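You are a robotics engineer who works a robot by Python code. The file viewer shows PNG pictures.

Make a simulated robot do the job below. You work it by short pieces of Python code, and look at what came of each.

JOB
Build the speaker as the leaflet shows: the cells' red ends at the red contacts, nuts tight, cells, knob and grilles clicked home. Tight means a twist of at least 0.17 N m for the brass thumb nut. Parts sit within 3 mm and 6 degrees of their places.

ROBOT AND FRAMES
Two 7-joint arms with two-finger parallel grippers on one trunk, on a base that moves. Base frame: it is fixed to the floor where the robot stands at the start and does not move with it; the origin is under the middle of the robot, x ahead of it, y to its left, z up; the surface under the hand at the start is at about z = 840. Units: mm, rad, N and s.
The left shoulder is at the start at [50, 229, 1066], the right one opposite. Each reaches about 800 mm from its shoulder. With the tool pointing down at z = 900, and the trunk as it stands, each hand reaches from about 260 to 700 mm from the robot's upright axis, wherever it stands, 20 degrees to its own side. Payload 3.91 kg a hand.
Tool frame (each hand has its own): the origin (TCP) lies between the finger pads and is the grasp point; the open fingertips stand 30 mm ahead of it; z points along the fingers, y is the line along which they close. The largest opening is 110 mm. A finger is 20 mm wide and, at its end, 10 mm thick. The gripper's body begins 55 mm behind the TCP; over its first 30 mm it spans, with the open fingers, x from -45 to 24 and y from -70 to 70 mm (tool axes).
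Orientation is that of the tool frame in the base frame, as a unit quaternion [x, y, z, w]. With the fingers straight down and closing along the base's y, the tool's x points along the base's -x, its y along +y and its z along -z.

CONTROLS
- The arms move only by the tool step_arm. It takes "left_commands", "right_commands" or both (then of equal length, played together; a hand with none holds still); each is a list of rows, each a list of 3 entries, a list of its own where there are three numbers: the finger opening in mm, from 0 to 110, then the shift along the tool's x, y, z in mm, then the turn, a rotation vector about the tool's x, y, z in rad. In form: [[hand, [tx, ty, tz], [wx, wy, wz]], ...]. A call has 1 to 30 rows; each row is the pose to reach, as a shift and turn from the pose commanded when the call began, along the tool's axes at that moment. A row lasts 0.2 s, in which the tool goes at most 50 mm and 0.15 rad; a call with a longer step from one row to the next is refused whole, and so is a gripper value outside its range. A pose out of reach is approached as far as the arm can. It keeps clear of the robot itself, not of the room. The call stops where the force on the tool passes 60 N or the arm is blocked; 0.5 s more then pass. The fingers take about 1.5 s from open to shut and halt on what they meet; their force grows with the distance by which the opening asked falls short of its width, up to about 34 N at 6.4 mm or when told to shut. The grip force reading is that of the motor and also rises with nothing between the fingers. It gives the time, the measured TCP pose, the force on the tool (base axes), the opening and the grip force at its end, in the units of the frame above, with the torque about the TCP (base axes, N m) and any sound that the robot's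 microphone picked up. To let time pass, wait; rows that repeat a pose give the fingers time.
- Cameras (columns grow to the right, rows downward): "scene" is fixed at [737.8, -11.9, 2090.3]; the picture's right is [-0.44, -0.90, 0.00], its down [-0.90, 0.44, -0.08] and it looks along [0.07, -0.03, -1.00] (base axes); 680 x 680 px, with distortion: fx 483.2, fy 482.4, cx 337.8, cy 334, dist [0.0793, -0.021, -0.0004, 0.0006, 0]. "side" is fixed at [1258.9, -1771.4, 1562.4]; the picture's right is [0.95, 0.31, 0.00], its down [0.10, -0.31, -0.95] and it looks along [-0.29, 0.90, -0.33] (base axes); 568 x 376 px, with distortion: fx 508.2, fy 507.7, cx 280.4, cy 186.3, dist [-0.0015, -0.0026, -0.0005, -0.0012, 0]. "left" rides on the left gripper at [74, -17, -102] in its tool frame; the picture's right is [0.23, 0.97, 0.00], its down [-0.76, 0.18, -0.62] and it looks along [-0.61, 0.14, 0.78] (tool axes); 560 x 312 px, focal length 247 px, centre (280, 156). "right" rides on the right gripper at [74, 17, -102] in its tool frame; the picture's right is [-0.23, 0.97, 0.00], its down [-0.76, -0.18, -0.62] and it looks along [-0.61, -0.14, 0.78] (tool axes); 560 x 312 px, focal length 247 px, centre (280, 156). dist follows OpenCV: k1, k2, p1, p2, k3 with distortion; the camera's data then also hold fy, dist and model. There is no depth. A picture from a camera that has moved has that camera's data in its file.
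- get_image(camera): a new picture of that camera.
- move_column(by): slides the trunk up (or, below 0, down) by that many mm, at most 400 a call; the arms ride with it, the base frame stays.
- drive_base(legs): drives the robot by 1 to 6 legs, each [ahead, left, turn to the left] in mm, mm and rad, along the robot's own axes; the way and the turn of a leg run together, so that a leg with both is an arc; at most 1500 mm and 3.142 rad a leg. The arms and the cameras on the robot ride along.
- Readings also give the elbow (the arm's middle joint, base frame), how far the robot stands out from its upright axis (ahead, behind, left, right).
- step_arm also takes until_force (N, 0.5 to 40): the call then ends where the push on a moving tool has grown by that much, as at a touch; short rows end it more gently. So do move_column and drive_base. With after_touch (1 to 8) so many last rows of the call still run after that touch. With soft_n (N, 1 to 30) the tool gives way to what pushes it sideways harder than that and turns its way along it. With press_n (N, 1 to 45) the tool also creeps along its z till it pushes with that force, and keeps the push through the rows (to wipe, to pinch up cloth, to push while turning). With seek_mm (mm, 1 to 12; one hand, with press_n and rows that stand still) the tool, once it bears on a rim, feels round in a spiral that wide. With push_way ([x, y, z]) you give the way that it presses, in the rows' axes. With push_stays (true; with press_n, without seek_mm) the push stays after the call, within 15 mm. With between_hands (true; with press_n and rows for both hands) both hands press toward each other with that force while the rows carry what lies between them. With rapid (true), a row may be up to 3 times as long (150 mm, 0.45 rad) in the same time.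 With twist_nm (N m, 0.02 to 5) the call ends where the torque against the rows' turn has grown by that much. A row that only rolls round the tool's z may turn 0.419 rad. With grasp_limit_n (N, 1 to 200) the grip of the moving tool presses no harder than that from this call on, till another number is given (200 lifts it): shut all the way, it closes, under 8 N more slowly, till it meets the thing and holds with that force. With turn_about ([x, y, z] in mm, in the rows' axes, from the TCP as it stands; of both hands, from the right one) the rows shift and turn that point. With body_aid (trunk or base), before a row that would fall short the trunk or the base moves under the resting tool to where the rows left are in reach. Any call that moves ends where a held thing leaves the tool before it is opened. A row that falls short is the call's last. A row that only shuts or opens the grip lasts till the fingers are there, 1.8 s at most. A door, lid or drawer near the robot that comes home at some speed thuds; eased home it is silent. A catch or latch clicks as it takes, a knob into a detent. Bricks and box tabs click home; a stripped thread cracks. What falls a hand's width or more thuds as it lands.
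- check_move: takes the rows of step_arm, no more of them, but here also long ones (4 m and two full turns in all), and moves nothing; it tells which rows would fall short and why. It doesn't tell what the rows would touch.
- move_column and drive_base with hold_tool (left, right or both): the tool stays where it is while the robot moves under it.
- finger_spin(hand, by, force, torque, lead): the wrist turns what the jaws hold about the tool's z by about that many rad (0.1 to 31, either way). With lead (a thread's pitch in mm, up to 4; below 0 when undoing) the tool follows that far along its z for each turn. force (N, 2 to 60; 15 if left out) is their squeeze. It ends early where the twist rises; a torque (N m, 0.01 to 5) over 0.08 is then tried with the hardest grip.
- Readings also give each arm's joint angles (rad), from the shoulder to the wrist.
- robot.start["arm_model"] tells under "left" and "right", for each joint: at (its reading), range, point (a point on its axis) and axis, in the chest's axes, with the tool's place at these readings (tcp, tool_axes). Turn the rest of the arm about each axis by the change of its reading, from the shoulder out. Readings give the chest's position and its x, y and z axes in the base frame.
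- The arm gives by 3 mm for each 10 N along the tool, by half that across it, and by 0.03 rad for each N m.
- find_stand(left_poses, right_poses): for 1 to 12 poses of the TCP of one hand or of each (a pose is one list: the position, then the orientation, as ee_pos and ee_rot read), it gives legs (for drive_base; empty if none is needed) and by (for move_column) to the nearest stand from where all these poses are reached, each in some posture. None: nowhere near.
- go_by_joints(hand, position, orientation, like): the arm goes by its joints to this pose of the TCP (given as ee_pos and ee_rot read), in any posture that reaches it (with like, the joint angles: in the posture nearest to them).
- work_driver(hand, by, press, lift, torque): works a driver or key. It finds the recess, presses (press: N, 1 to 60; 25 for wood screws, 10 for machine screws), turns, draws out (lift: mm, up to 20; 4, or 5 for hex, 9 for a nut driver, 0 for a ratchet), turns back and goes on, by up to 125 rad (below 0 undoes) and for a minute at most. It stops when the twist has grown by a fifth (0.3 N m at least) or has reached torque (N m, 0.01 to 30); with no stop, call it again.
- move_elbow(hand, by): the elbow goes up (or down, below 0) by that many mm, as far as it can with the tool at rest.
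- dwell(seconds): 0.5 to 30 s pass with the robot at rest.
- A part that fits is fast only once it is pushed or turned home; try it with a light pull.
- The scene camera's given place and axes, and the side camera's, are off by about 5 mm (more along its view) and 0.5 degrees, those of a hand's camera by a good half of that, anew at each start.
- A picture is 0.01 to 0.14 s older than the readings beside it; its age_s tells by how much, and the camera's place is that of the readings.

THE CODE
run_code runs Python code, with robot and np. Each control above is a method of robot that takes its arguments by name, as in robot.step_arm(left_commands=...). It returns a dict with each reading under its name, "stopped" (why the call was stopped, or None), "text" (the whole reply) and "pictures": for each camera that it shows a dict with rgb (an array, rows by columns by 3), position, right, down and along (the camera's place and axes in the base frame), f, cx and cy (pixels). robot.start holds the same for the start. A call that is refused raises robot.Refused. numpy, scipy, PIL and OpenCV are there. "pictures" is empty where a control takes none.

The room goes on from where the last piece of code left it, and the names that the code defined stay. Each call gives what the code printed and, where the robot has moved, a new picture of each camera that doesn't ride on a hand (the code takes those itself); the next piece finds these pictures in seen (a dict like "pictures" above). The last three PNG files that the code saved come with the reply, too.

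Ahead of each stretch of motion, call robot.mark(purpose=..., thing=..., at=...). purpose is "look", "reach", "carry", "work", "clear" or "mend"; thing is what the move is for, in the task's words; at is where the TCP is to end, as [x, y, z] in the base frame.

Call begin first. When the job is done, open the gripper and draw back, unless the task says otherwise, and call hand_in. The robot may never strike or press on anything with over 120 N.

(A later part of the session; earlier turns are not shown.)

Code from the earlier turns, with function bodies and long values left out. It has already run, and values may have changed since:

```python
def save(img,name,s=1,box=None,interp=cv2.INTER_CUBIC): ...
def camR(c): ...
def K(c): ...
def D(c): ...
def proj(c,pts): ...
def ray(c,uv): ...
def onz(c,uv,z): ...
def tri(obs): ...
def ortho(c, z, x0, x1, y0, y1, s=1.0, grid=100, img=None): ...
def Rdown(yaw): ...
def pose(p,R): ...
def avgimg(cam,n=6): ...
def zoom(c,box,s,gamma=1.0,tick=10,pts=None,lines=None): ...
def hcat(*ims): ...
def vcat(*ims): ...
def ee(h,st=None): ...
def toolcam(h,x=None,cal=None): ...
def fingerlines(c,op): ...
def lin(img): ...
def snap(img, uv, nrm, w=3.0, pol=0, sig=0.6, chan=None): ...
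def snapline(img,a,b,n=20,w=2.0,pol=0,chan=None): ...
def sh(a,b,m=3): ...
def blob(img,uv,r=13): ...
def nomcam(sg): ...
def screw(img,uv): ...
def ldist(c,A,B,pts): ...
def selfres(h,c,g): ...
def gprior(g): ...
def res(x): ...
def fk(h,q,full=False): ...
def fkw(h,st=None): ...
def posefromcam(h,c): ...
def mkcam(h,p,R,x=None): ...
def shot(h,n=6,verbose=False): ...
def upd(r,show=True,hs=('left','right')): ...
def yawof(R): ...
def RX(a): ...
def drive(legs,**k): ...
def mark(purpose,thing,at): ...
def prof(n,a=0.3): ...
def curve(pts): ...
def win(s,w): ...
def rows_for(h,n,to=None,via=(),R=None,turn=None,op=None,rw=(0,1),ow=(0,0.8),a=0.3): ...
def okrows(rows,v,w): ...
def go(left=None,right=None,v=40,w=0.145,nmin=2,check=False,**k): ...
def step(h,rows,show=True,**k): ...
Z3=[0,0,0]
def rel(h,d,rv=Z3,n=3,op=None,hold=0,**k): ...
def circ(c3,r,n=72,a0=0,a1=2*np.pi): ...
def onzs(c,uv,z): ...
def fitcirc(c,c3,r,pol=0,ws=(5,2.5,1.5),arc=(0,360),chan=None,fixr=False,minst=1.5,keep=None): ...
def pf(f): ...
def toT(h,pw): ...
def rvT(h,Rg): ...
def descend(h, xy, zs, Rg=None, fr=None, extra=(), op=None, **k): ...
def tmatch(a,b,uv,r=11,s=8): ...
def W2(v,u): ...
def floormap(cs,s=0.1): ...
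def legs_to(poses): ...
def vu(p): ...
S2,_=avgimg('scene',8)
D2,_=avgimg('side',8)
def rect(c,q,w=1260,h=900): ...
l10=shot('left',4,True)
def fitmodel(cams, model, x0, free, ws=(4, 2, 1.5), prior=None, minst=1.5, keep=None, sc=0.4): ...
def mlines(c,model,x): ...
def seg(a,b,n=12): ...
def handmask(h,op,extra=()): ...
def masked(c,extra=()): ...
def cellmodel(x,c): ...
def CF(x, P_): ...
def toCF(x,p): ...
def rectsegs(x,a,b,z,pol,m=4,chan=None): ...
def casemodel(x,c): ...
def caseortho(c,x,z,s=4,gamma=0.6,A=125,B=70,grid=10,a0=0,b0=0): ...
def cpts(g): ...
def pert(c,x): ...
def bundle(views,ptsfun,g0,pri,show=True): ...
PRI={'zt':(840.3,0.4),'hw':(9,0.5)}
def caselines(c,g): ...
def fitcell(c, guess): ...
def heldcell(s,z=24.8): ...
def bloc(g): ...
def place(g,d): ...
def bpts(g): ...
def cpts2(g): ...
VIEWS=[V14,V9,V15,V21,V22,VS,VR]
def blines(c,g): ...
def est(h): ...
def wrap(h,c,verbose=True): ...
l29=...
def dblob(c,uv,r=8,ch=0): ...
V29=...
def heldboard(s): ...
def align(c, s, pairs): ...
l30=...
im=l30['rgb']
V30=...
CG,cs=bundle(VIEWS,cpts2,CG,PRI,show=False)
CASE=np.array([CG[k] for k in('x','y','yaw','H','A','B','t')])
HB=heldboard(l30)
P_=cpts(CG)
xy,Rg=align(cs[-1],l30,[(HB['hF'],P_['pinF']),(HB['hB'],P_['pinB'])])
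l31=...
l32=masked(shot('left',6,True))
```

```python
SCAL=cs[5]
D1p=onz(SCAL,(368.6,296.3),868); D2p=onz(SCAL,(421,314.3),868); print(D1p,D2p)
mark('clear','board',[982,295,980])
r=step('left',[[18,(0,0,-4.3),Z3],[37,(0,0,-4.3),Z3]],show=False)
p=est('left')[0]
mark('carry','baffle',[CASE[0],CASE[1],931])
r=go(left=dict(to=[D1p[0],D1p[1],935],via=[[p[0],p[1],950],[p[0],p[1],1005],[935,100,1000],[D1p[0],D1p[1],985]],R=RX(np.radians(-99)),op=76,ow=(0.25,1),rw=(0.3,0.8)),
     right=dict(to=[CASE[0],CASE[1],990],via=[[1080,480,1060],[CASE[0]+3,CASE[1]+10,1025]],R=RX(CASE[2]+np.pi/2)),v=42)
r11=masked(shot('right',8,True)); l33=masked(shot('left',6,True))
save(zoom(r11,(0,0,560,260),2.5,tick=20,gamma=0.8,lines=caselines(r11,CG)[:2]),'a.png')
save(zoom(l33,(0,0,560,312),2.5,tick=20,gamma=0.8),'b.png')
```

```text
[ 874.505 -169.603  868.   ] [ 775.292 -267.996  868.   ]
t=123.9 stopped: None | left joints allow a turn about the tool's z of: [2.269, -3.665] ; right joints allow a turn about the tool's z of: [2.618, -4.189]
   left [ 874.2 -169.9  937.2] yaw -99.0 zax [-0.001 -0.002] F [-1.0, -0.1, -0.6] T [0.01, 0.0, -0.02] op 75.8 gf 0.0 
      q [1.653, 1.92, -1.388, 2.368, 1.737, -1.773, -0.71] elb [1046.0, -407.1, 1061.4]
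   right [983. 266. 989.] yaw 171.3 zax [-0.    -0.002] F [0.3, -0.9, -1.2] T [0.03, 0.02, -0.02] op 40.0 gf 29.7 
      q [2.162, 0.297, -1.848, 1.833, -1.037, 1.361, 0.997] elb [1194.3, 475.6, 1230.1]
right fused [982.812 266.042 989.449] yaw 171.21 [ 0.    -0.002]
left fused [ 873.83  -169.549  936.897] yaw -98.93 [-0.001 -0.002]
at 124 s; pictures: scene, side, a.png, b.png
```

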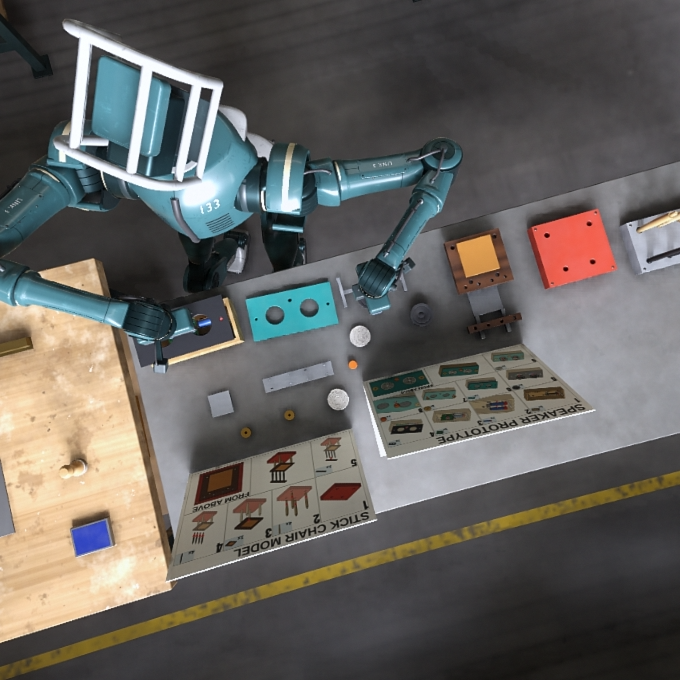

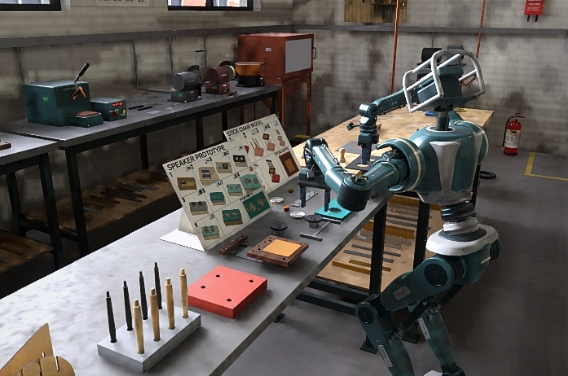

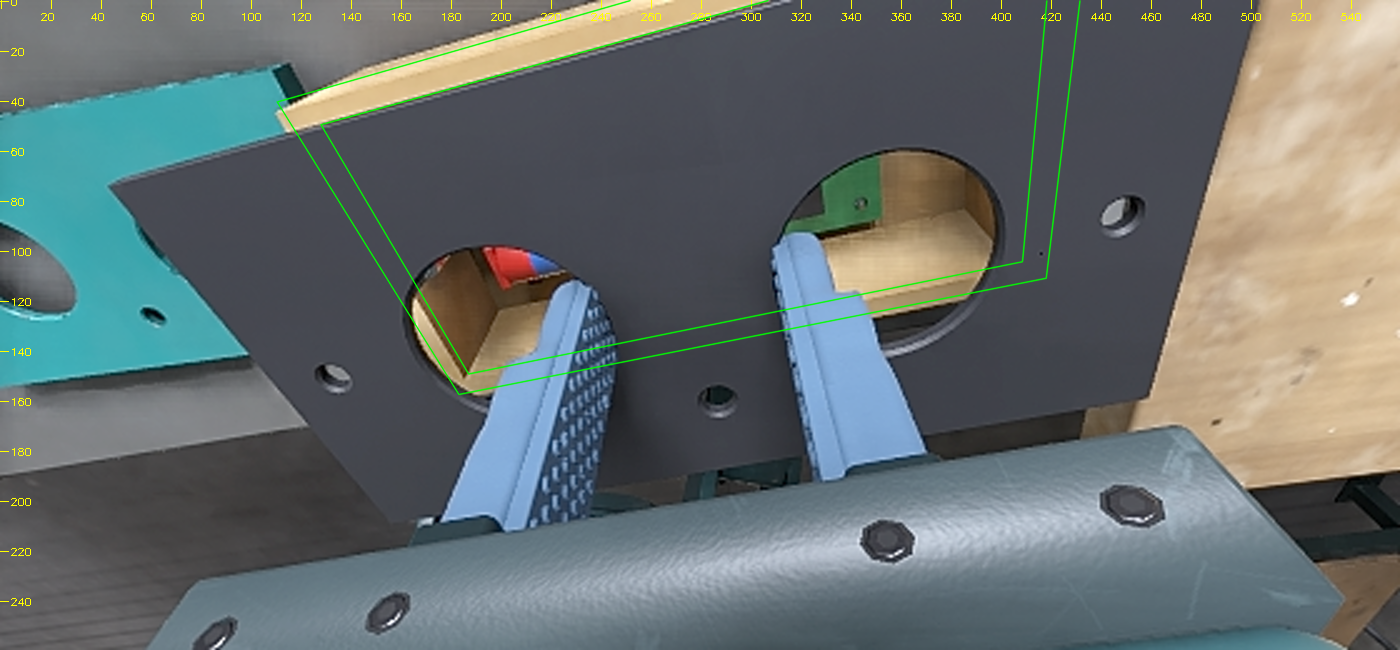

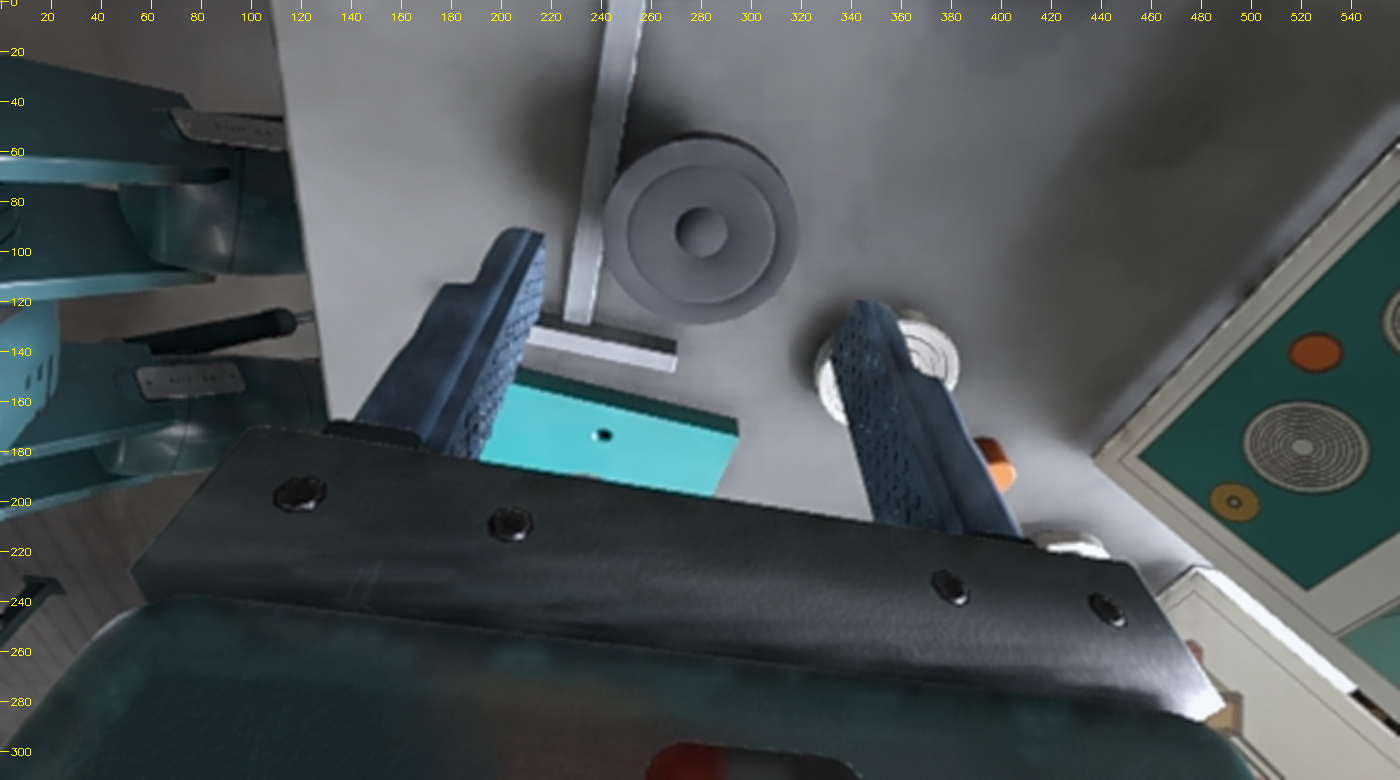

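```python
print({k:np.round(proj(r11,v)[0],1).tolist() for k,v in cpts(CG).items() if k[:3] in('rof','rif','ron','rin','fln','flf','pin','foo')})
save(hcat(zoom(r11,(115,90,235,170),6,gamma=0.8,tick=10),zoom(r11,(100,15,190,65),6,gamma=1.3,tick=10)),'a.png')
save(hcat(zoom(r11,(310,55,465,145),6,gamma=0.9,tick=10),zoom(r11,(270,145,305,175),10,gamma=0.6,tick=5)),'b.png')
```

```text
{'ronB': [110.4, 40.3], 'rinB': [127.9, 49.4], 'footnB': [145.4, 23.6], 'flnB': [155.7, 32.9], 'ronF': [183.1, 157.3], 'rinF': [187.0, 149.1], 'footnF': [198.4, 125.9], 'flnF': [200.5, 121.5], 'rofB': [438.0, -53.8], 'rifB': [421.2, -32.0], 'footfB': [399.8, -50.6], 'flfB': [391.3, -33.9], 'rofF': [418.0, 110.8], 'rifF': [408.5, 104.2], 'footfF': [393.3, 83.8], 'flfF': [387.5, 80.6], 'pinB': [340.7, 8.3], 'pinF': [346.0, 79.6]}
at 124 s; pictures: a.png, b.png
```

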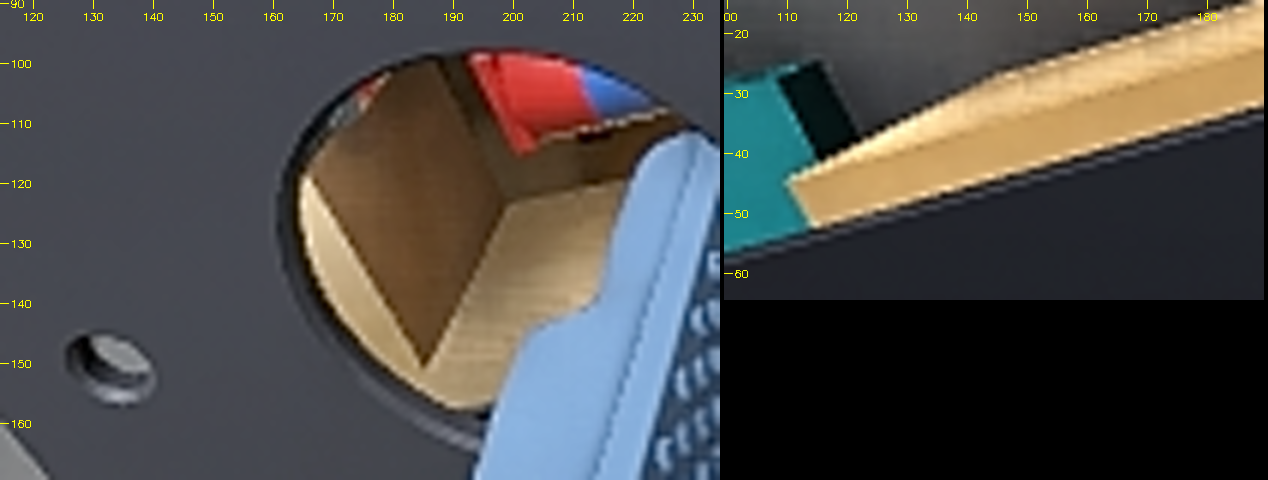

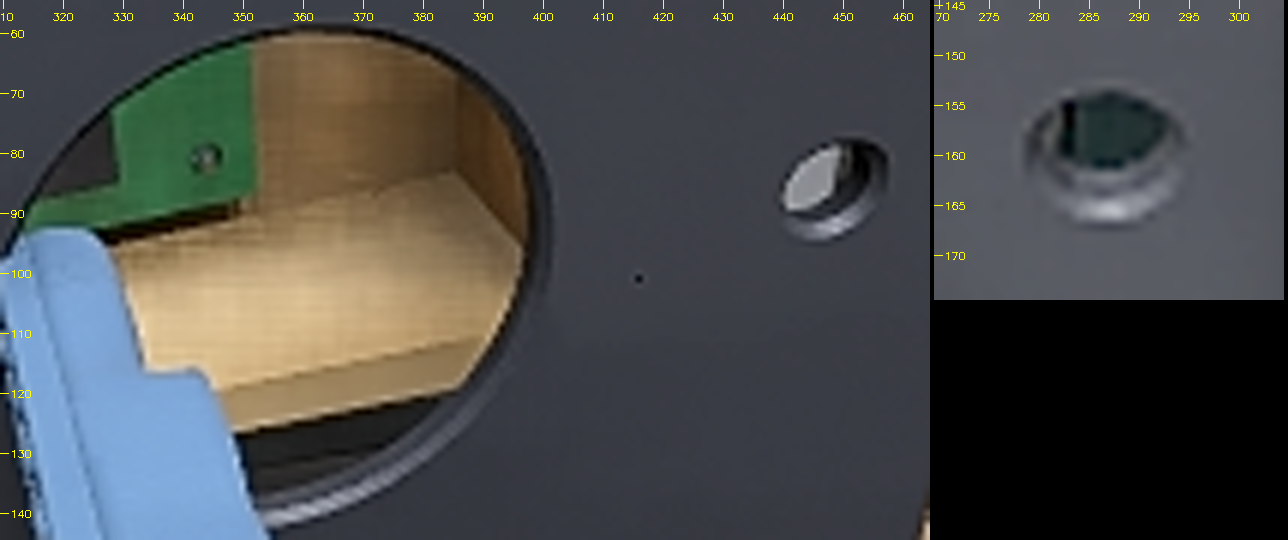

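```python
im=r11['rgb']
V11=dict(c=r11,sd=(2,0.003),pts={'rinF':(185.2,151.4),'flnF':(199,123),'ronB':(109.5,44),'footnB':(144.3,27),'flfF':(385.3,83),'pinF':(344.2,81.8)},
  lines={('ronF','rofF'):snapline(im,(351,126),(383,119.2),30,2),('rinF','rifF'):snapline(im,(348,119),(387,111),30,1.5),('rinF','rinB'):snapline(im,(183.5,148.5),(168,121),30,2),('ronB','rofB'):snapline(im,(135,37),(215,14.5),30,1.5),('footnB','footfB'):snapline(im,(150,25.3),(225,4.5),30,2)})
PRI['zp']=(858,0.7)
CG2,cs2=bundle(VIEWS+[V11],cpts2,CG,PRI)
def ploc(g):
    d={}
    for sa,na in ((-1,'n'),(1,'f')):
        d['s'+na]=(sa*g['ast'],0,0); d['big'+na]=(sa*g['ab'],0,0)
        for sb,nb in ((-1,'B'),(1,'F')): d[na+nb]=(sa*g['A'],sb*g['B'],0)
    d['k']=(0,g['bk'],0); d['cen']=(0,0,0); return d
def ppts(g): return place(g,ploc(g))
def heldplate(s,pts,lines,zt,zsd=0.5):
    p=s['p']+s['R'].apply([0,0,zt]); g0=dict(x=p[0],y=p[1],z=p[2],yaw=CASE[2],rx=0,ry=0,A=110,B=55,ast=93.5,ab=44,bk=30)
    pri=dict(rx=(0,0.02),ry=(0,0.02),z=(p[2],zsd),A=(110,0.7),B=(55,0.5),ast=(93.5,1),ab=(44,0.5),bk=(30,1))
    g,_=bundle([dict(c=s,sd=(0.01,1e-5),pts=pts,lines=lines)],ppts,g0,pri); return {k:s['R'].inv().apply(q-s['p']) for k,q in ppts(g).items()}
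HP=heldplate(r11,{'sn':(133,150.8),'sf':(448.6,86),'k':(286.7,160.2)},{('nB','nF'):snapline(im,(47,78),(118,164),40,2),('fF','fB'):snapline(im,(461,152),(502,5),40,2),('fF','nF'):snapline(im,(455,159.2),(375,172),30,2)},26)
print({k:np.round(v,2).tolist() for k,v in HP.items()})
P_=cpts(CG2); X2=[CG2['x'],CG2['y'],CG2['yaw']]
print('shaft when released',toCF(CASE,l32['p']+l32['R'].apply(HB['shaft'])))
xy,Rg=align(cs2[-1],r11,[(HP['sn'],P_['studn']),(HP['sf'],P_['studf'])])
```

```text
view 0 [ 0.488  0.286 -0.427 -0.    -0.     0.   ] {'koF-': [0.1, 1.0], 'kbF+': [-0.9, -0.5]}
 view 1 [ 1.327  0.652 -0.065  0.    -0.    -0.001] {'kbF-': [0.1, 1.3], 'footnB': [0.1, 1.3], 'qmF': [-0.8, -0.0]}
 view 2 [ 0.571 -0.871  1.381  0.002  0.001 -0.001] {'footnB': [0.8, 1.1]}
 view 3 [ 0.53  -0.572 -0.062  0.001  0.001  0.   ] {}
 view 4 [-0.649 -0.155  1.259  0.002  0.001 -0.   ] {}
 view 5 [  1.318   2.206 -11.686  -0.004   0.001  -0.002] {'studf': [-0.9, -0.2]}
 view 6 [-0.842 -0.817  0.618 -0.006  0.002  0.001] {'kbF+': [-0.3, 0.8], 'studn': [0.0, 0.9]}
 view 7 [-0.48   0.125  0.636  0.001 -0.    -0.001] {}
 view 8 [-0.31  -0.092  0.144  0.001  0.    -0.   ] {}
 view 9 [-1.649  2.185 -0.102  0.001 -0.     0.   ] {}
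x 983.45(0.39), y 266.35(0.46), yaw 81.37(0.05), A 109.41(0.34), B 54.93(0.19), t 8.34(0.05), H 898.99(0.54), zf 847.66(0.72), bs 19.83(0.10), hw 8.94(0.07), ar -82.41(0.32), tc 3.87(0.11), ak -16.17(0.37), zc 864.97(0.76), zb 849.31(0.87), ast 93.35(0.31), zs 928.19(0.58), a1 -1.74(0.33), a2 58.64(0.38), bp 29.86(0.17), zp 855.31(0.81), zpin 860.92(0.80), zt 840.13(0.43) cost 81.3
 view 0 [ 0.  0.  0.  0.  0. -0.] {}
x 983.34(0.38), y 265.76(0.28), z 962.92(0.60), yaw 81.17(0.11), rx -0.02(0.18), ry -0.02(0.15), A 109.30(0.53), B 54.64(0.37), ast 93.45(0.48), ab 44.00(0.50), bk 29.95(0.38) cost 1.7
{'sn': [-0.48, -93.6, 26.69], 'bign': [-0.52, -44.14, 26.61], 'nB': [54.16, -109.4, 26.73], 'nF': [-55.11, -109.48, 26.72], 'sf': [-0.63, 93.31, 26.36], 'bigf': [-0.59, 43.86, 26.45], 'fB': [54.0, 109.2, 26.34], 'fF': [-55.27, 109.12, 26.33], 'k': [-30.51, -0.16, 26.53], 'cen': [-0.55, -0.14, 26.53]}
shaft when released [ -0.864  30.85  932.754]
align: shift [ 1.758 -1.649] dyaw 0.18 resid [[-0.02, -0.11], [0.02, 0.11]]
at 124 s; pictures: none, as the robot has not moved
```

```python
S3,_=avgimg('scene',4)
print([tmatch(S2,S3,uv,r=4,s=3) for uv in [(241,340),(230,305),(338,322),(352,364)]])
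r=descend('right',xy,[985,977,970,966.5,965],Rg,until_force=2.5)
r12=masked(shot('right',8,True))
print({k:np.round(proj(r12,v)[0],1).tolist() for k,v in cpts(CG2).items() if k[:3] in('rof','rif','ron','rin','fln','flf','pin','foo','stu')})
save(hcat(zoom(r12,(115,90,235,170),6,gamma=0.8,tick=10),zoom(r12,(80,20,170,70),6,gamma=1.3,tick=10)),'a.png')
save(hcat(zoom(r12,(310,55,465,145),6,gamma=0.9,tick=10),zoom(r12,(270,145,305,175),10,gamma=0.6,tick=5)),'b.png')
```

```text
[(array([ 0.25, -0.25]), 0.9849961996078491), (array([ 0.  , -1.25]), 0.9899590611457825), (array([0., 0.]), 0.9964516758918762), (array([0., 0.]), 0.9909037947654724)]
t=125.6 stopped: None | right joints allow a turn about the tool's z of: [2.618, -4.189]
   right [983.6 264.7 965.5] yaw 171.3 zax [-0.001 -0.002] F [0.4, 0.3, -1.5] T [0.03, -0.02, -0.01] op 40.0 gf 29.6 
      q [2.129, 0.291, -1.878, 1.866, -1.084, 1.311, 1.023] elb [1187.6, 479.1, 1222.2]
right fused [983.794 263.959 965.703] yaw 171.26 [-0.001 -0.002]
{'studn': [143.2, 138.9], 'ronB': [91.4, 47.8], 'rinB': [111.4, 57.9], 'footnB': [134.3, 27.7], 'flnB': [145.2, 38.1], 'ronF': [175.8, 172.7], 'rinF': [179.9, 164.2], 'footnF': [193.7, 136.1], 'flnF': [195.5, 132.2], 'studf': [443.1, 74.6], 'rofB': [465.5, -58.6], 'rifB': [444.9, -33.5], 'footfB': [415.3, -53.7], 'flfB': [406.1, -35.1], 'rofF': [433.8, 124.2], 'rifF': [423.7, 117.2], 'footfF': [403.8, 92.2], 'flfF': [398.2, 89.3], 'pinB': [349.6, 11.3], 'pinF': [353.8, 88.6]}
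at 126 s; pictures: scene, side, a.png, b.png
```

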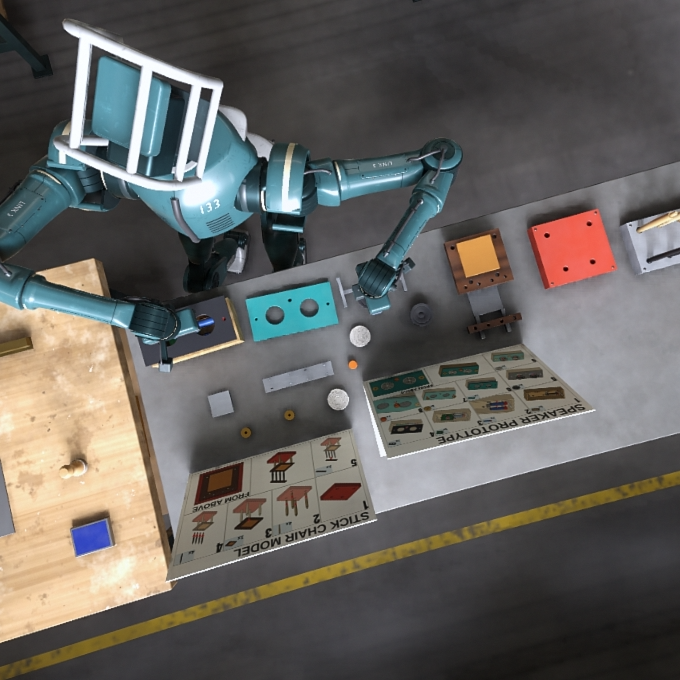

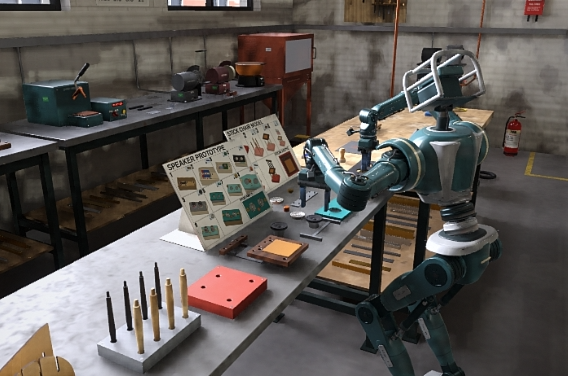

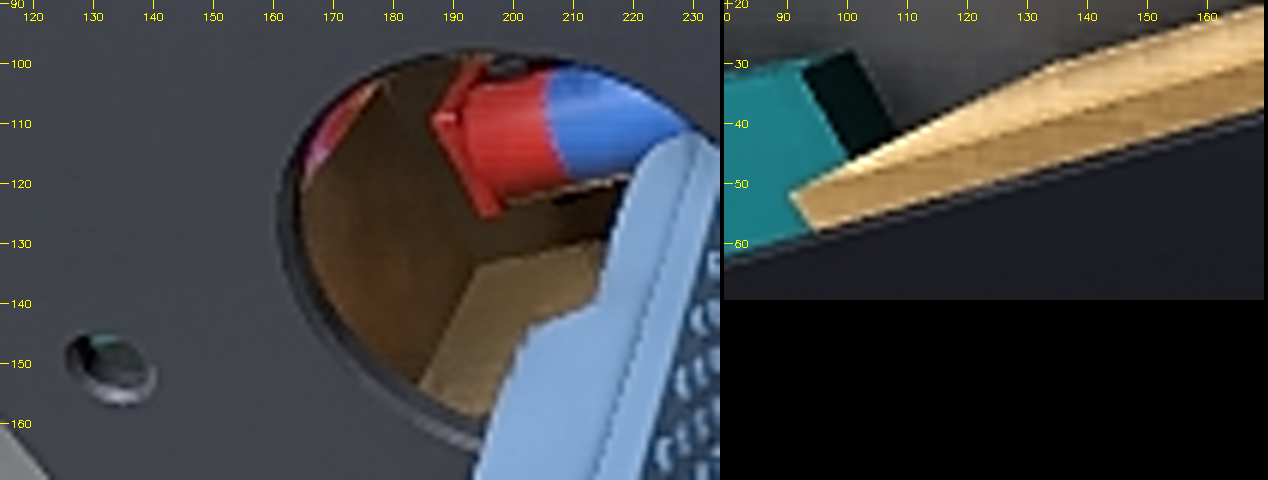

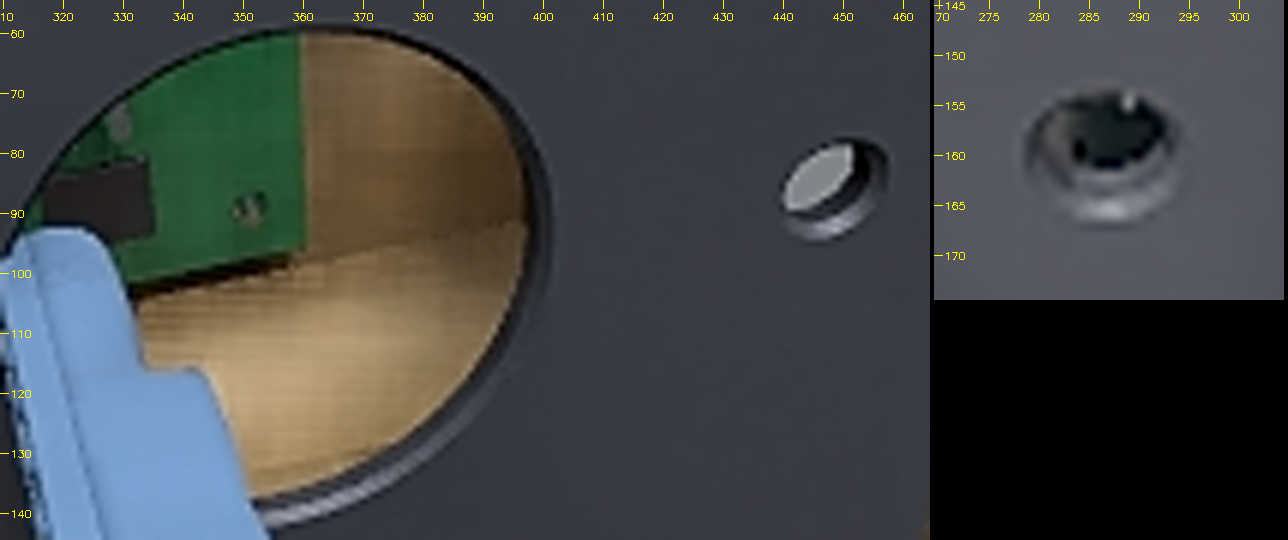

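```python
im=r12['rgb']
V12=dict(c=r12,sd=(2,0.003),pts={'flnF':(193.8,133.4),'ronB':(90,51.5),'footnB':(133.3,30.5),'pinF':(351.8,90.6)},
  lines={('ronB','rofB'):snapline(im,(115,44.6),(200,21),30,1.5),('footnB','footfB'):snapline(im,(138,29),(215,7.5),30,2),('flnF','flfF'):snapline(im,(362,98.5),(394,91.8),30,1.5),('flnF','rinF'):snapline(im,(192.8,135.5),(185,152),20,1.5)})
CG2,cs2=bundle(VIEWS+[V11,V12],cpts2,CG2,PRI,show=False); print(cs2[-1]['p']-r12['p'],cs2[-2]['p']-r11['p'])
P_=cpts(CG2); X2=[CG2['x'],CG2['y'],CG2['yaw']]
xy,Rg=align(cs2[-1],r12,[(HP['sn'],P_['studn']),(HP['sf'],P_['studf']),(HP['k'],CF(X2,[-0.3,30.3,933])[0])])
if np.linalg.norm(xy-r12['p'][:2])<2:
    r=descend('right',xy,[965.3,964.5,963,961.5,960,958.5,957,955.5,954,952],Rg,fr=[1],until_force=3)
    r13=masked(shot('right',6,True))
    save(zoom(r13,(100,50,480,200),3.5,gamma=0.8,tick=20),'a.png')
```

```text
[-1.348  2.218 -0.073] [-1.499  1.967 -0.084]
align: shift [0.619 0.091] dyaw 0.13 resid [[0.04, -0.31], [0.16, 0.08], [-0.2, 0.23]]
t=127.9 stopped: None | right joints allow a turn about the tool's z of: [2.618, -4.189]
   right [984.1 265.9 951.3] yaw 171.7 zax [0.002 0.006] F [-0.4, 1.0, -1.1] T [-0.01, 0.03, -0.01] op 40.0 gf 29.9 
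      q [2.11, 0.284, -1.897, 1.876, -1.11, 1.292, 1.03] elb [1181.4, 477.1, 1217.0]
right fused [984.09  265.02  951.736] yaw 171.71 [0.003 0.006]
at 128 s; pictures: scene, side, a.png
```

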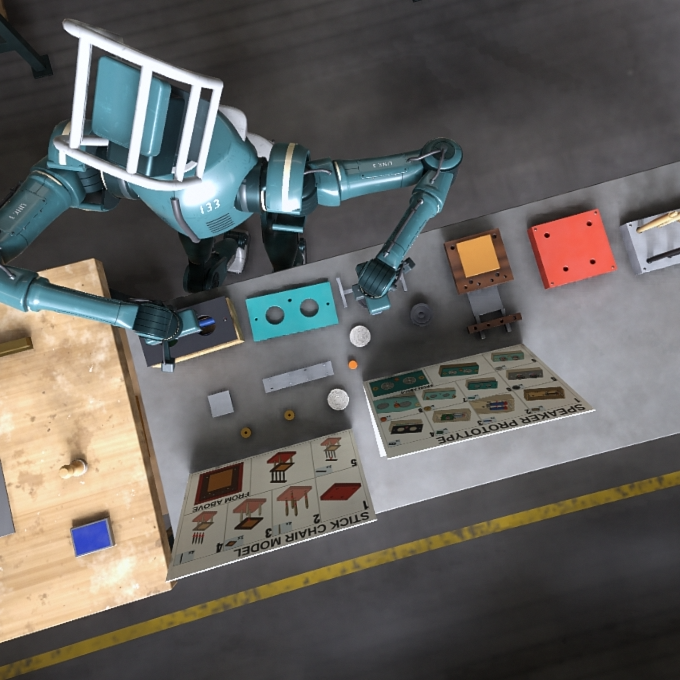

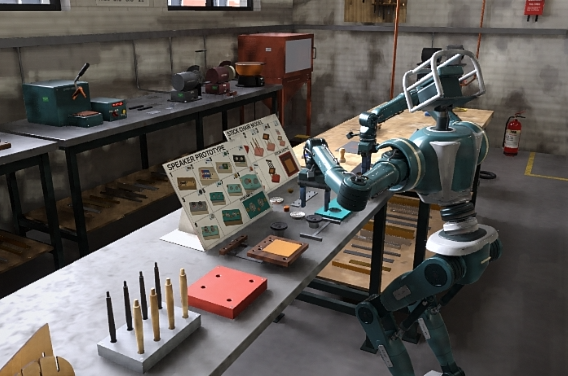

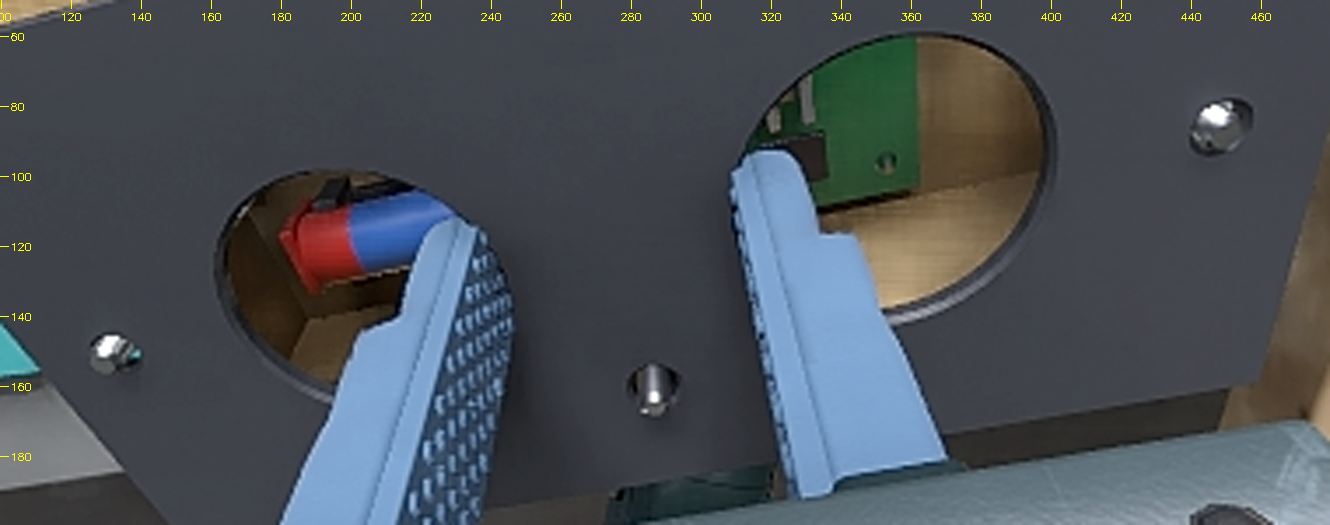

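```python
r=descend('right',r13['p'][:2]+[0,-0.2],[948,943,938,934,932,930.5,929,927.5,926,924.5],until_force=4)
r14=masked(shot('right',6,True))
save(zoom(r14,(0,0,560,260),2.5,gamma=0.8,tick=20),'a.png')
for z in (864,868,872):
    f=fitcirc(l33,onz(l33,(280,91),z),29,ws=(3,2,1.5),arc=(-10,170)); pf(f)
    f2=fitcirc(l10,f['c'],f['r'],ws=(6,3,2),arc=(0,200),pol=1); pf(f2)
save(hcat(zoom(l33,(230,40,330,140),7,lines=[f['L']]),zoom(D2,(260,210,325,245),10,gamma=0.7)),'b.png')
```

```text
t=130.1 stopped: stopped in row 8 (right hand): the force on the tool changed by as much as was asked; the commanded pose now lies on the row's line, as far along as the tool got | right joints allow a turn about the tool's z of: [2.618, -4.014] ; stopped in row 8 (right hand): the force on the tool changed by as much as was asked; the commanded pose now lies on the row's line, as far along as the tool got
   right [984.5 264.8 930.4] yaw 171.6 zax [-0.001 -0.002] F [0.4, -0.4, 0.1] T [-0.03, 0.01, 0.02] op 40.0 gf 29.4 
      q [2.075, 0.281, -1.925, 1.895, -1.155, 1.246, 1.051] elb [1175.9, 477.4, 1205.7]
right fused [984.287 264.604 930.833] yaw 171.62 [-0.001 -0.002]
  c [ 872.89 -165.71  864.  ] r 30.20 n 82 mad 0.10
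  c [ 876.7  -171.63  864.  ] r 34.56 n 54 mad 0.21
  c [ 872.72 -175.14  868.  ] r 30.42 n 27 mad 0.40
  c [ 871.56 -170.79  868.  ] r 25.98 n 31 mad 0.11
  c [ 873.16 -169.47  872.  ] r 28.87 n 84 mad 0.10
  c [ 873.16 -169.69  872.  ] r 28.87 n 57 mad 0.07
at 130 s; pictures: scene, side, a.png, b.png
```

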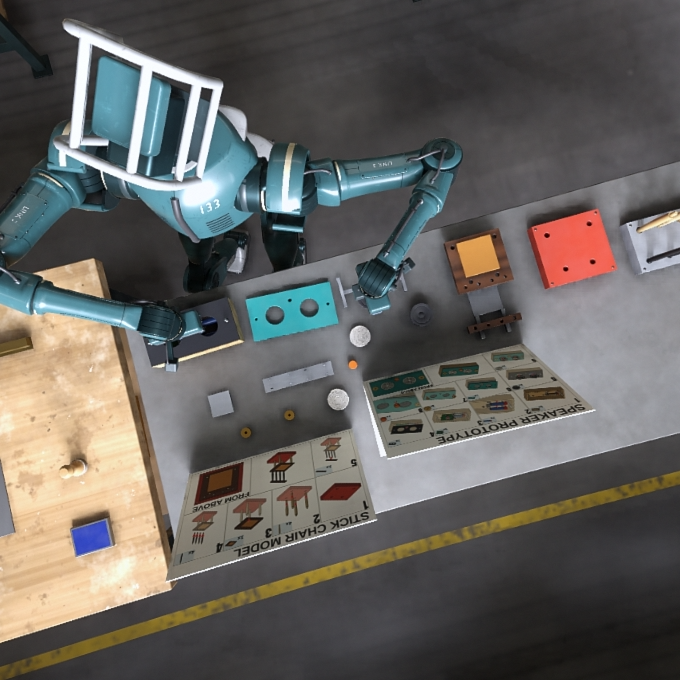

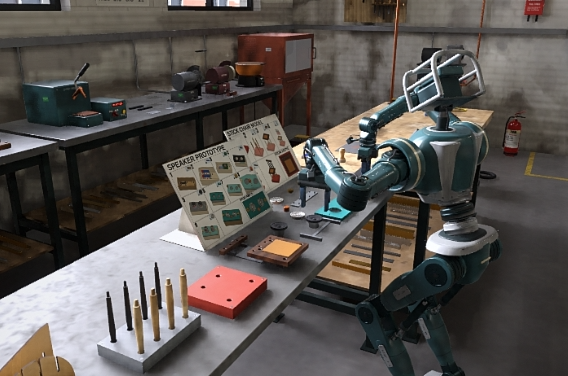

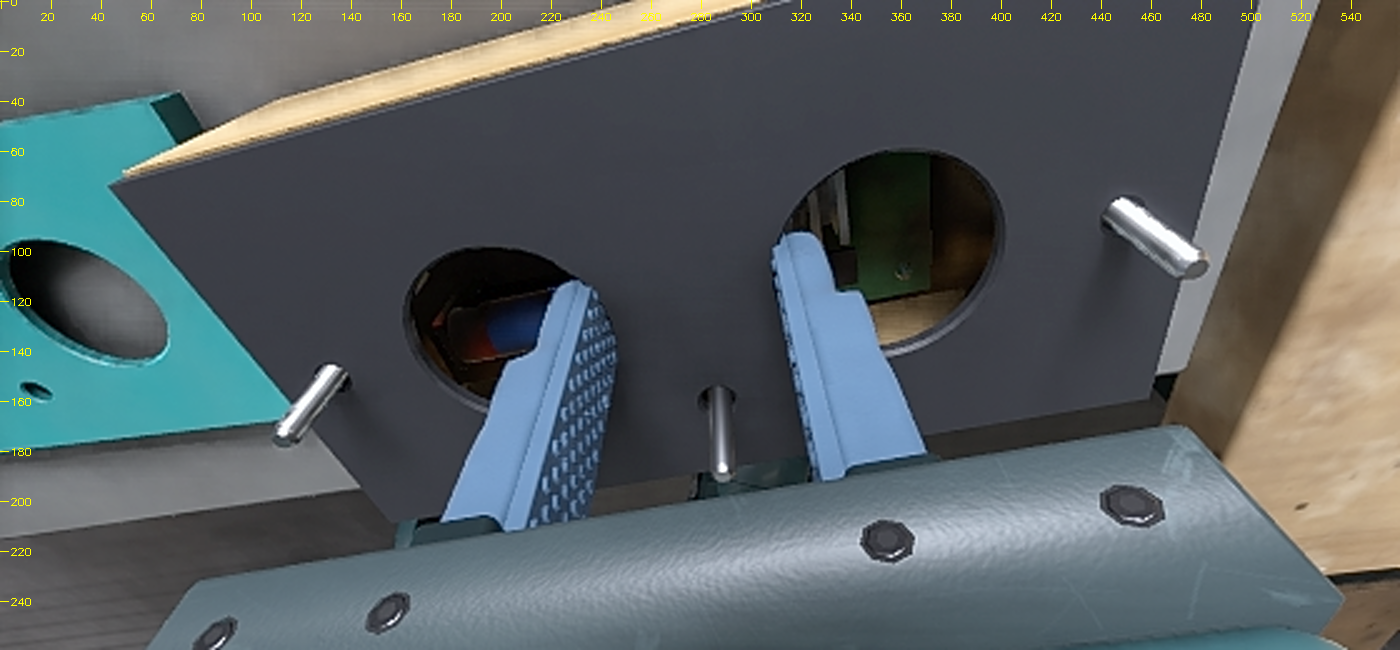

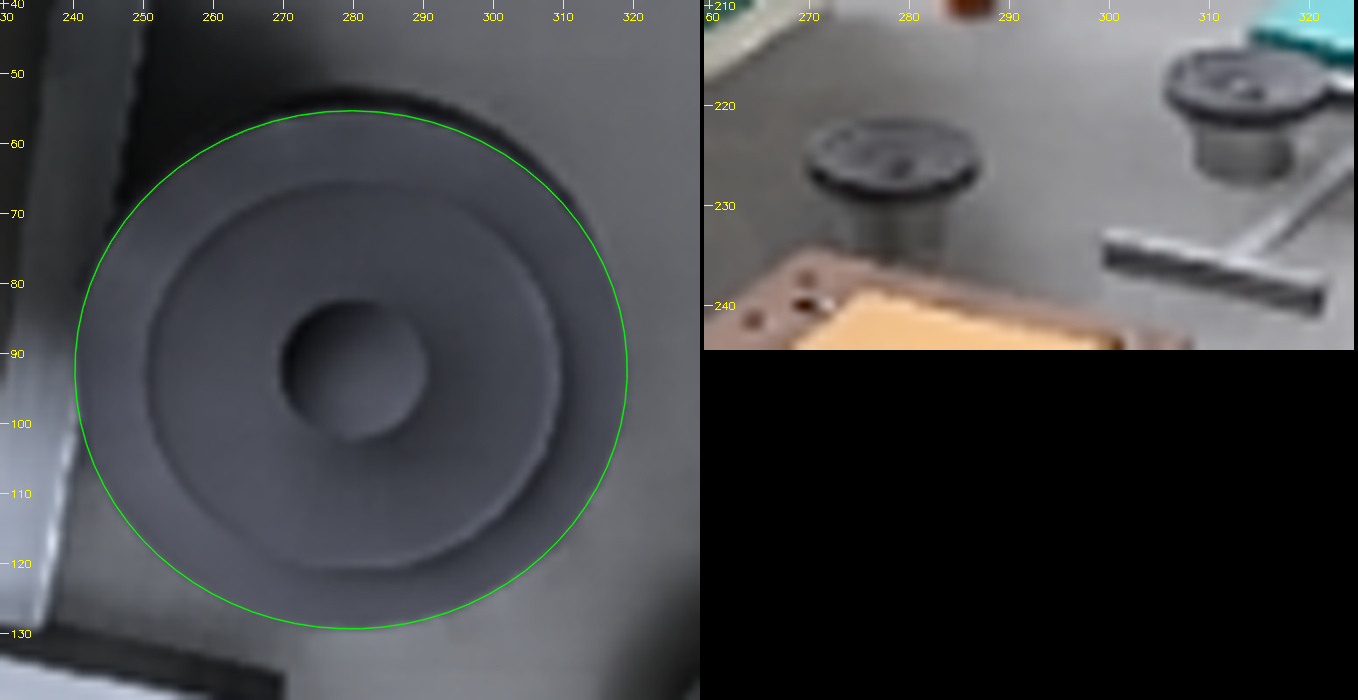

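```python
for t in (4,5,6,7,8): print(t,proj(l33,circ(f['c']-[0,0,t],f['r']))[:,1].min())
e=snapline(l33['rgb'],(283,52.1),(293,53.5),10,2); print(e,[ (t,np.round(np.interp([283,293],*(lambda L:(L[L[:,1]<80][np.argsort(L[L[:,1]<80][:,0])].T))(proj(l33,circ(f['c']-[0,0,t],f['r'],400)))),1)) for t in (4,6,8)])
DR=f['c'].copy()
mark('clear','baffle',[1095,500,1010])
r=step('right',[[54,Z3,Z3]],show=False)
p=est('right')[0]
r=go(left=dict(to=[DR[0],DR[1],910],R=RX(np.radians(-99))),right=dict(to=[1095,500,1010],via=[[p[0],p[1],975],[p[0],p[1]+10,1010]],R=RX(np.radians(170)),op=62,ow=(0.3,1)),v=40)
mark('reach','driver',[DR[0],DR[1],897])
l34=masked(shot('left',3))
def fitdrv(s,z=872,uv=None,guess=None):
    best=None
    g=np.array([*s['p'][:2],z]) if guess is None else np.array([*guess[:2],z])
    a=np.degrees(yawof(s['R']))+180
    for dx in(-2,0,2):
        for dy in (-2,0,2):
            try: f=fitcirc(s,g+[dx,dy,0],28.9,ws=(3,1.5),arc=(a-100,a+100),fixr=True,keep=lambda uv:s['mask'][np.clip(uv[:,1].astype(int),0,311),np.clip(uv[:,0].astype(int),0,559)]>0)
            except Exception: continue
            sc=len(f['q'])/(f['mad']+0.1)
            if best is None or sc>best[0]: best=(sc,f)
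    return best[1]
f=fitdrv(l34); pf(f)
save(zoom(l34,(180,30,380,190),5,lines=[f['L']]+[(proj(l34,circ(f['c']-[0,0,6],f['r'],30,-2.2,-0.9)),(255,0,0))]),'a.png')
```

```text
4 53.525520428048964
5 53.086582994298425
6 52.651736001311235
7 52.220922536285485
8 51.794086737361866
[[283.     52.098]
 [292.872  54.123]] [(4, array([53.7, 55.8])), (6, array([52.8, 54.9])), (8, array([51.9, 54.1]))]
t=133.3 stopped: None | left joints allow a turn about the tool's z of: [2.269, -3.665] ; right joints allow a turn about the tool's z of: [2.618, -3.491]
   left [ 871.8 -169.6  910.7] yaw -99.0 zax [-0.002 -0.003] F [-0.4, 0.0, -0.1] T [0.03, 0.02, 0.03] op 75.8 gf 0.1 
      q [1.607, 1.937, -1.464, 2.384, 1.66, -1.677, -0.723] elb [1049.7, -409.4, 1069.5]
   right [1096.   502.5 1009.3] yaw 169.7 zax [-0.006 -0.003] F [-0.2, -0.7, 1.4] T [-0.02, -0.03, -0.02] op 62.2 gf 0.2 
      q [2.248, 1.047, -1.96, 1.953, -1.192, 1.639, 0.478] elb [1388.1, 574.1, 1170.2]
  c [ 872.07 -169.12  872.  ] r 28.90 n 88 mad 0.08
at 133 s; pictures: scene, side, a.png
```

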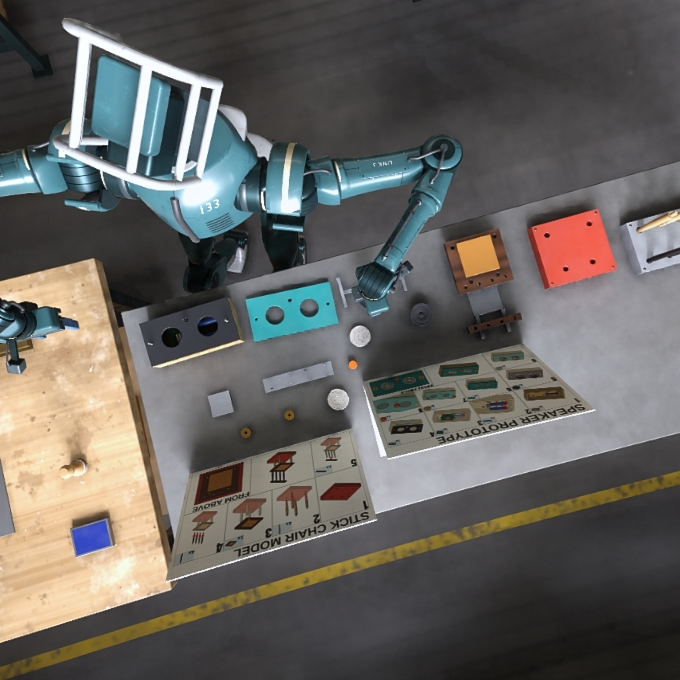

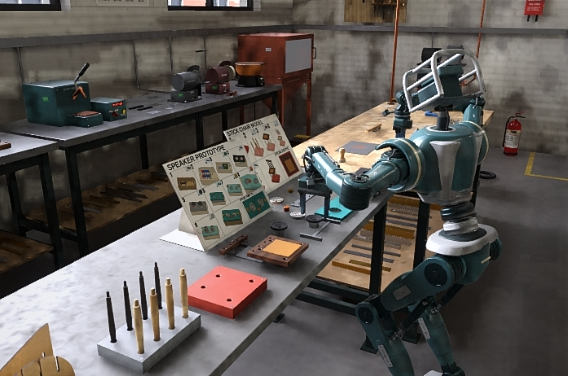

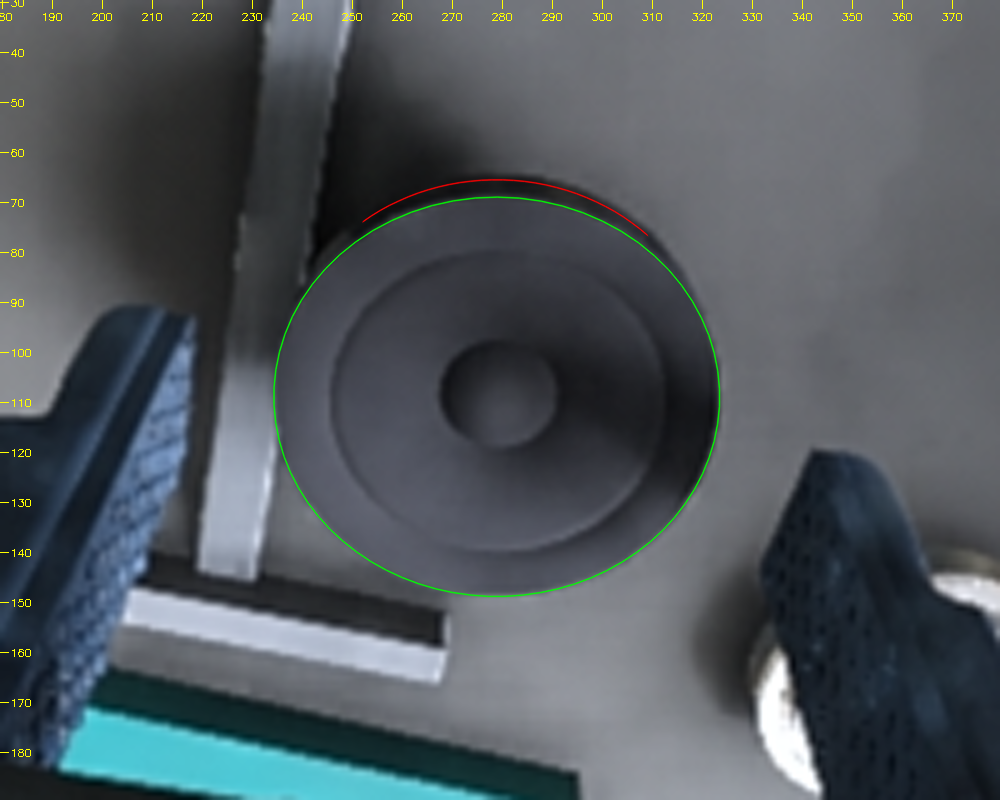

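```python
def pick_driver(f,name,a):
    global r
    r=descend('left',f['c'],[est('left')[0][2]-4,899,895],RX(np.radians(-99)),until_force=5)
    s=masked(shot('left',2)); f=fitdrv(s); pf(f)
    if not(r['stopped'] is None and np.linalg.norm(f['c'][:2]-s['p'][:2])<3 and f['mad']<0.3 and len(f['q'])>40):
        save(s['rgb'],'a.png',2); return None
    r=step('left',[[46,Z3,Z3]],grasp_limit_n=30)
    s1=masked(shot('left',2))
    if not 54<r['left_opening']<59: save(s1['rgb'],'a.png',2); return None
    tgt=CF(CASE,[a,0,985])[0]; p=s1['p']
    mark('carry',name,[tgt[0],tgt[1],935])
    r=go(left=dict(to=tgt,via=[[p[0],p[1],1020],[tgt[0]-3,tgt[1]-15,1035]],R=RX(CASE[2]-np.pi),rw=(0.2,0.9)),v=40)
    s2=masked(shot('left',6,True))
    L=[proj(s2,circ(CF(CASE,[sa*44,0,904])[0],24.3)) for sa in(-1,1)]+[proj(s2,CF(CASE,[[-60,-55,904],[110,-55,904],[110,55,904],[-60,55,904]]))]
    save(zoom(s2,(130,0,450,230),4,gamma=0.7,tick=10,lines=L),'a.png')
    f=fitdrv(s2,z=s2['p'][2]-23); pf(f); print(s2['R'].inv().apply(f['c']-s2['p']))
    return s2
CG=CG2; CASE=np.array([CG[k] for k in('x','y','yaw','H','A','B','t')])
l35=pick_driver(f,'driver',44)
```

```text
t=134.4 stopped: None | left joints allow a turn about the tool's z of: [2.269, -3.665]
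   left [ 872.9 -169.9  894.2] yaw -99.1 zax [0.002 0.004] F [-0.1, -0.7, -0.3] T [0.0, 0.02, -0.01] op 75.8 gf 0.1 
      q [1.578, 1.948, -1.511, 2.384, 1.621, -1.616, -0.737] elb [1051.4, -410.8, 1070.1]
  c [ 872.9 -169.4  872. ] r 28.90 n 87 mad 0.09
t=135.4 stopped: None | left joints allow a turn about the tool's z of: [2.269, -3.665]
   left [ 872.8 -169.8  894.1] yaw -99.1 zax [0.001 0.005] F [-0.4, 0.2, 0.3] T [0.02, 0.0, 0.02] op 56.5 gf 29.2 
      q [1.578, 1.948, -1.511, 2.384, 1.621, -1.614, -0.737] elb [1051.4, -410.8, 1070.1]
t=139.5 stopped: None | left joints allow a turn about the tool's z of: [3.316, -3.142]
   left [989.6 310.9 982.6] yaw -98.9 zax [ 0.    -0.005] F [0.2, 0.4, -0.6] T [-0.04, 0.0, 0.01] op 56.5 gf 29.4 
      q [1.801, 0.103, -1.491, 1.597, 1.806, -1.672, 0.342] elb [866.7, 40.1, 1140.6]
left fused [989.78  311.033 983.097] yaw -98.91 [-0.001 -0.005]
  c [989.64 312.02 960.1 ] r 28.90 n 53 mad 0.09
[-1.065  0.298 22.995]
at 140 s; pictures: scene, side, a.png
```

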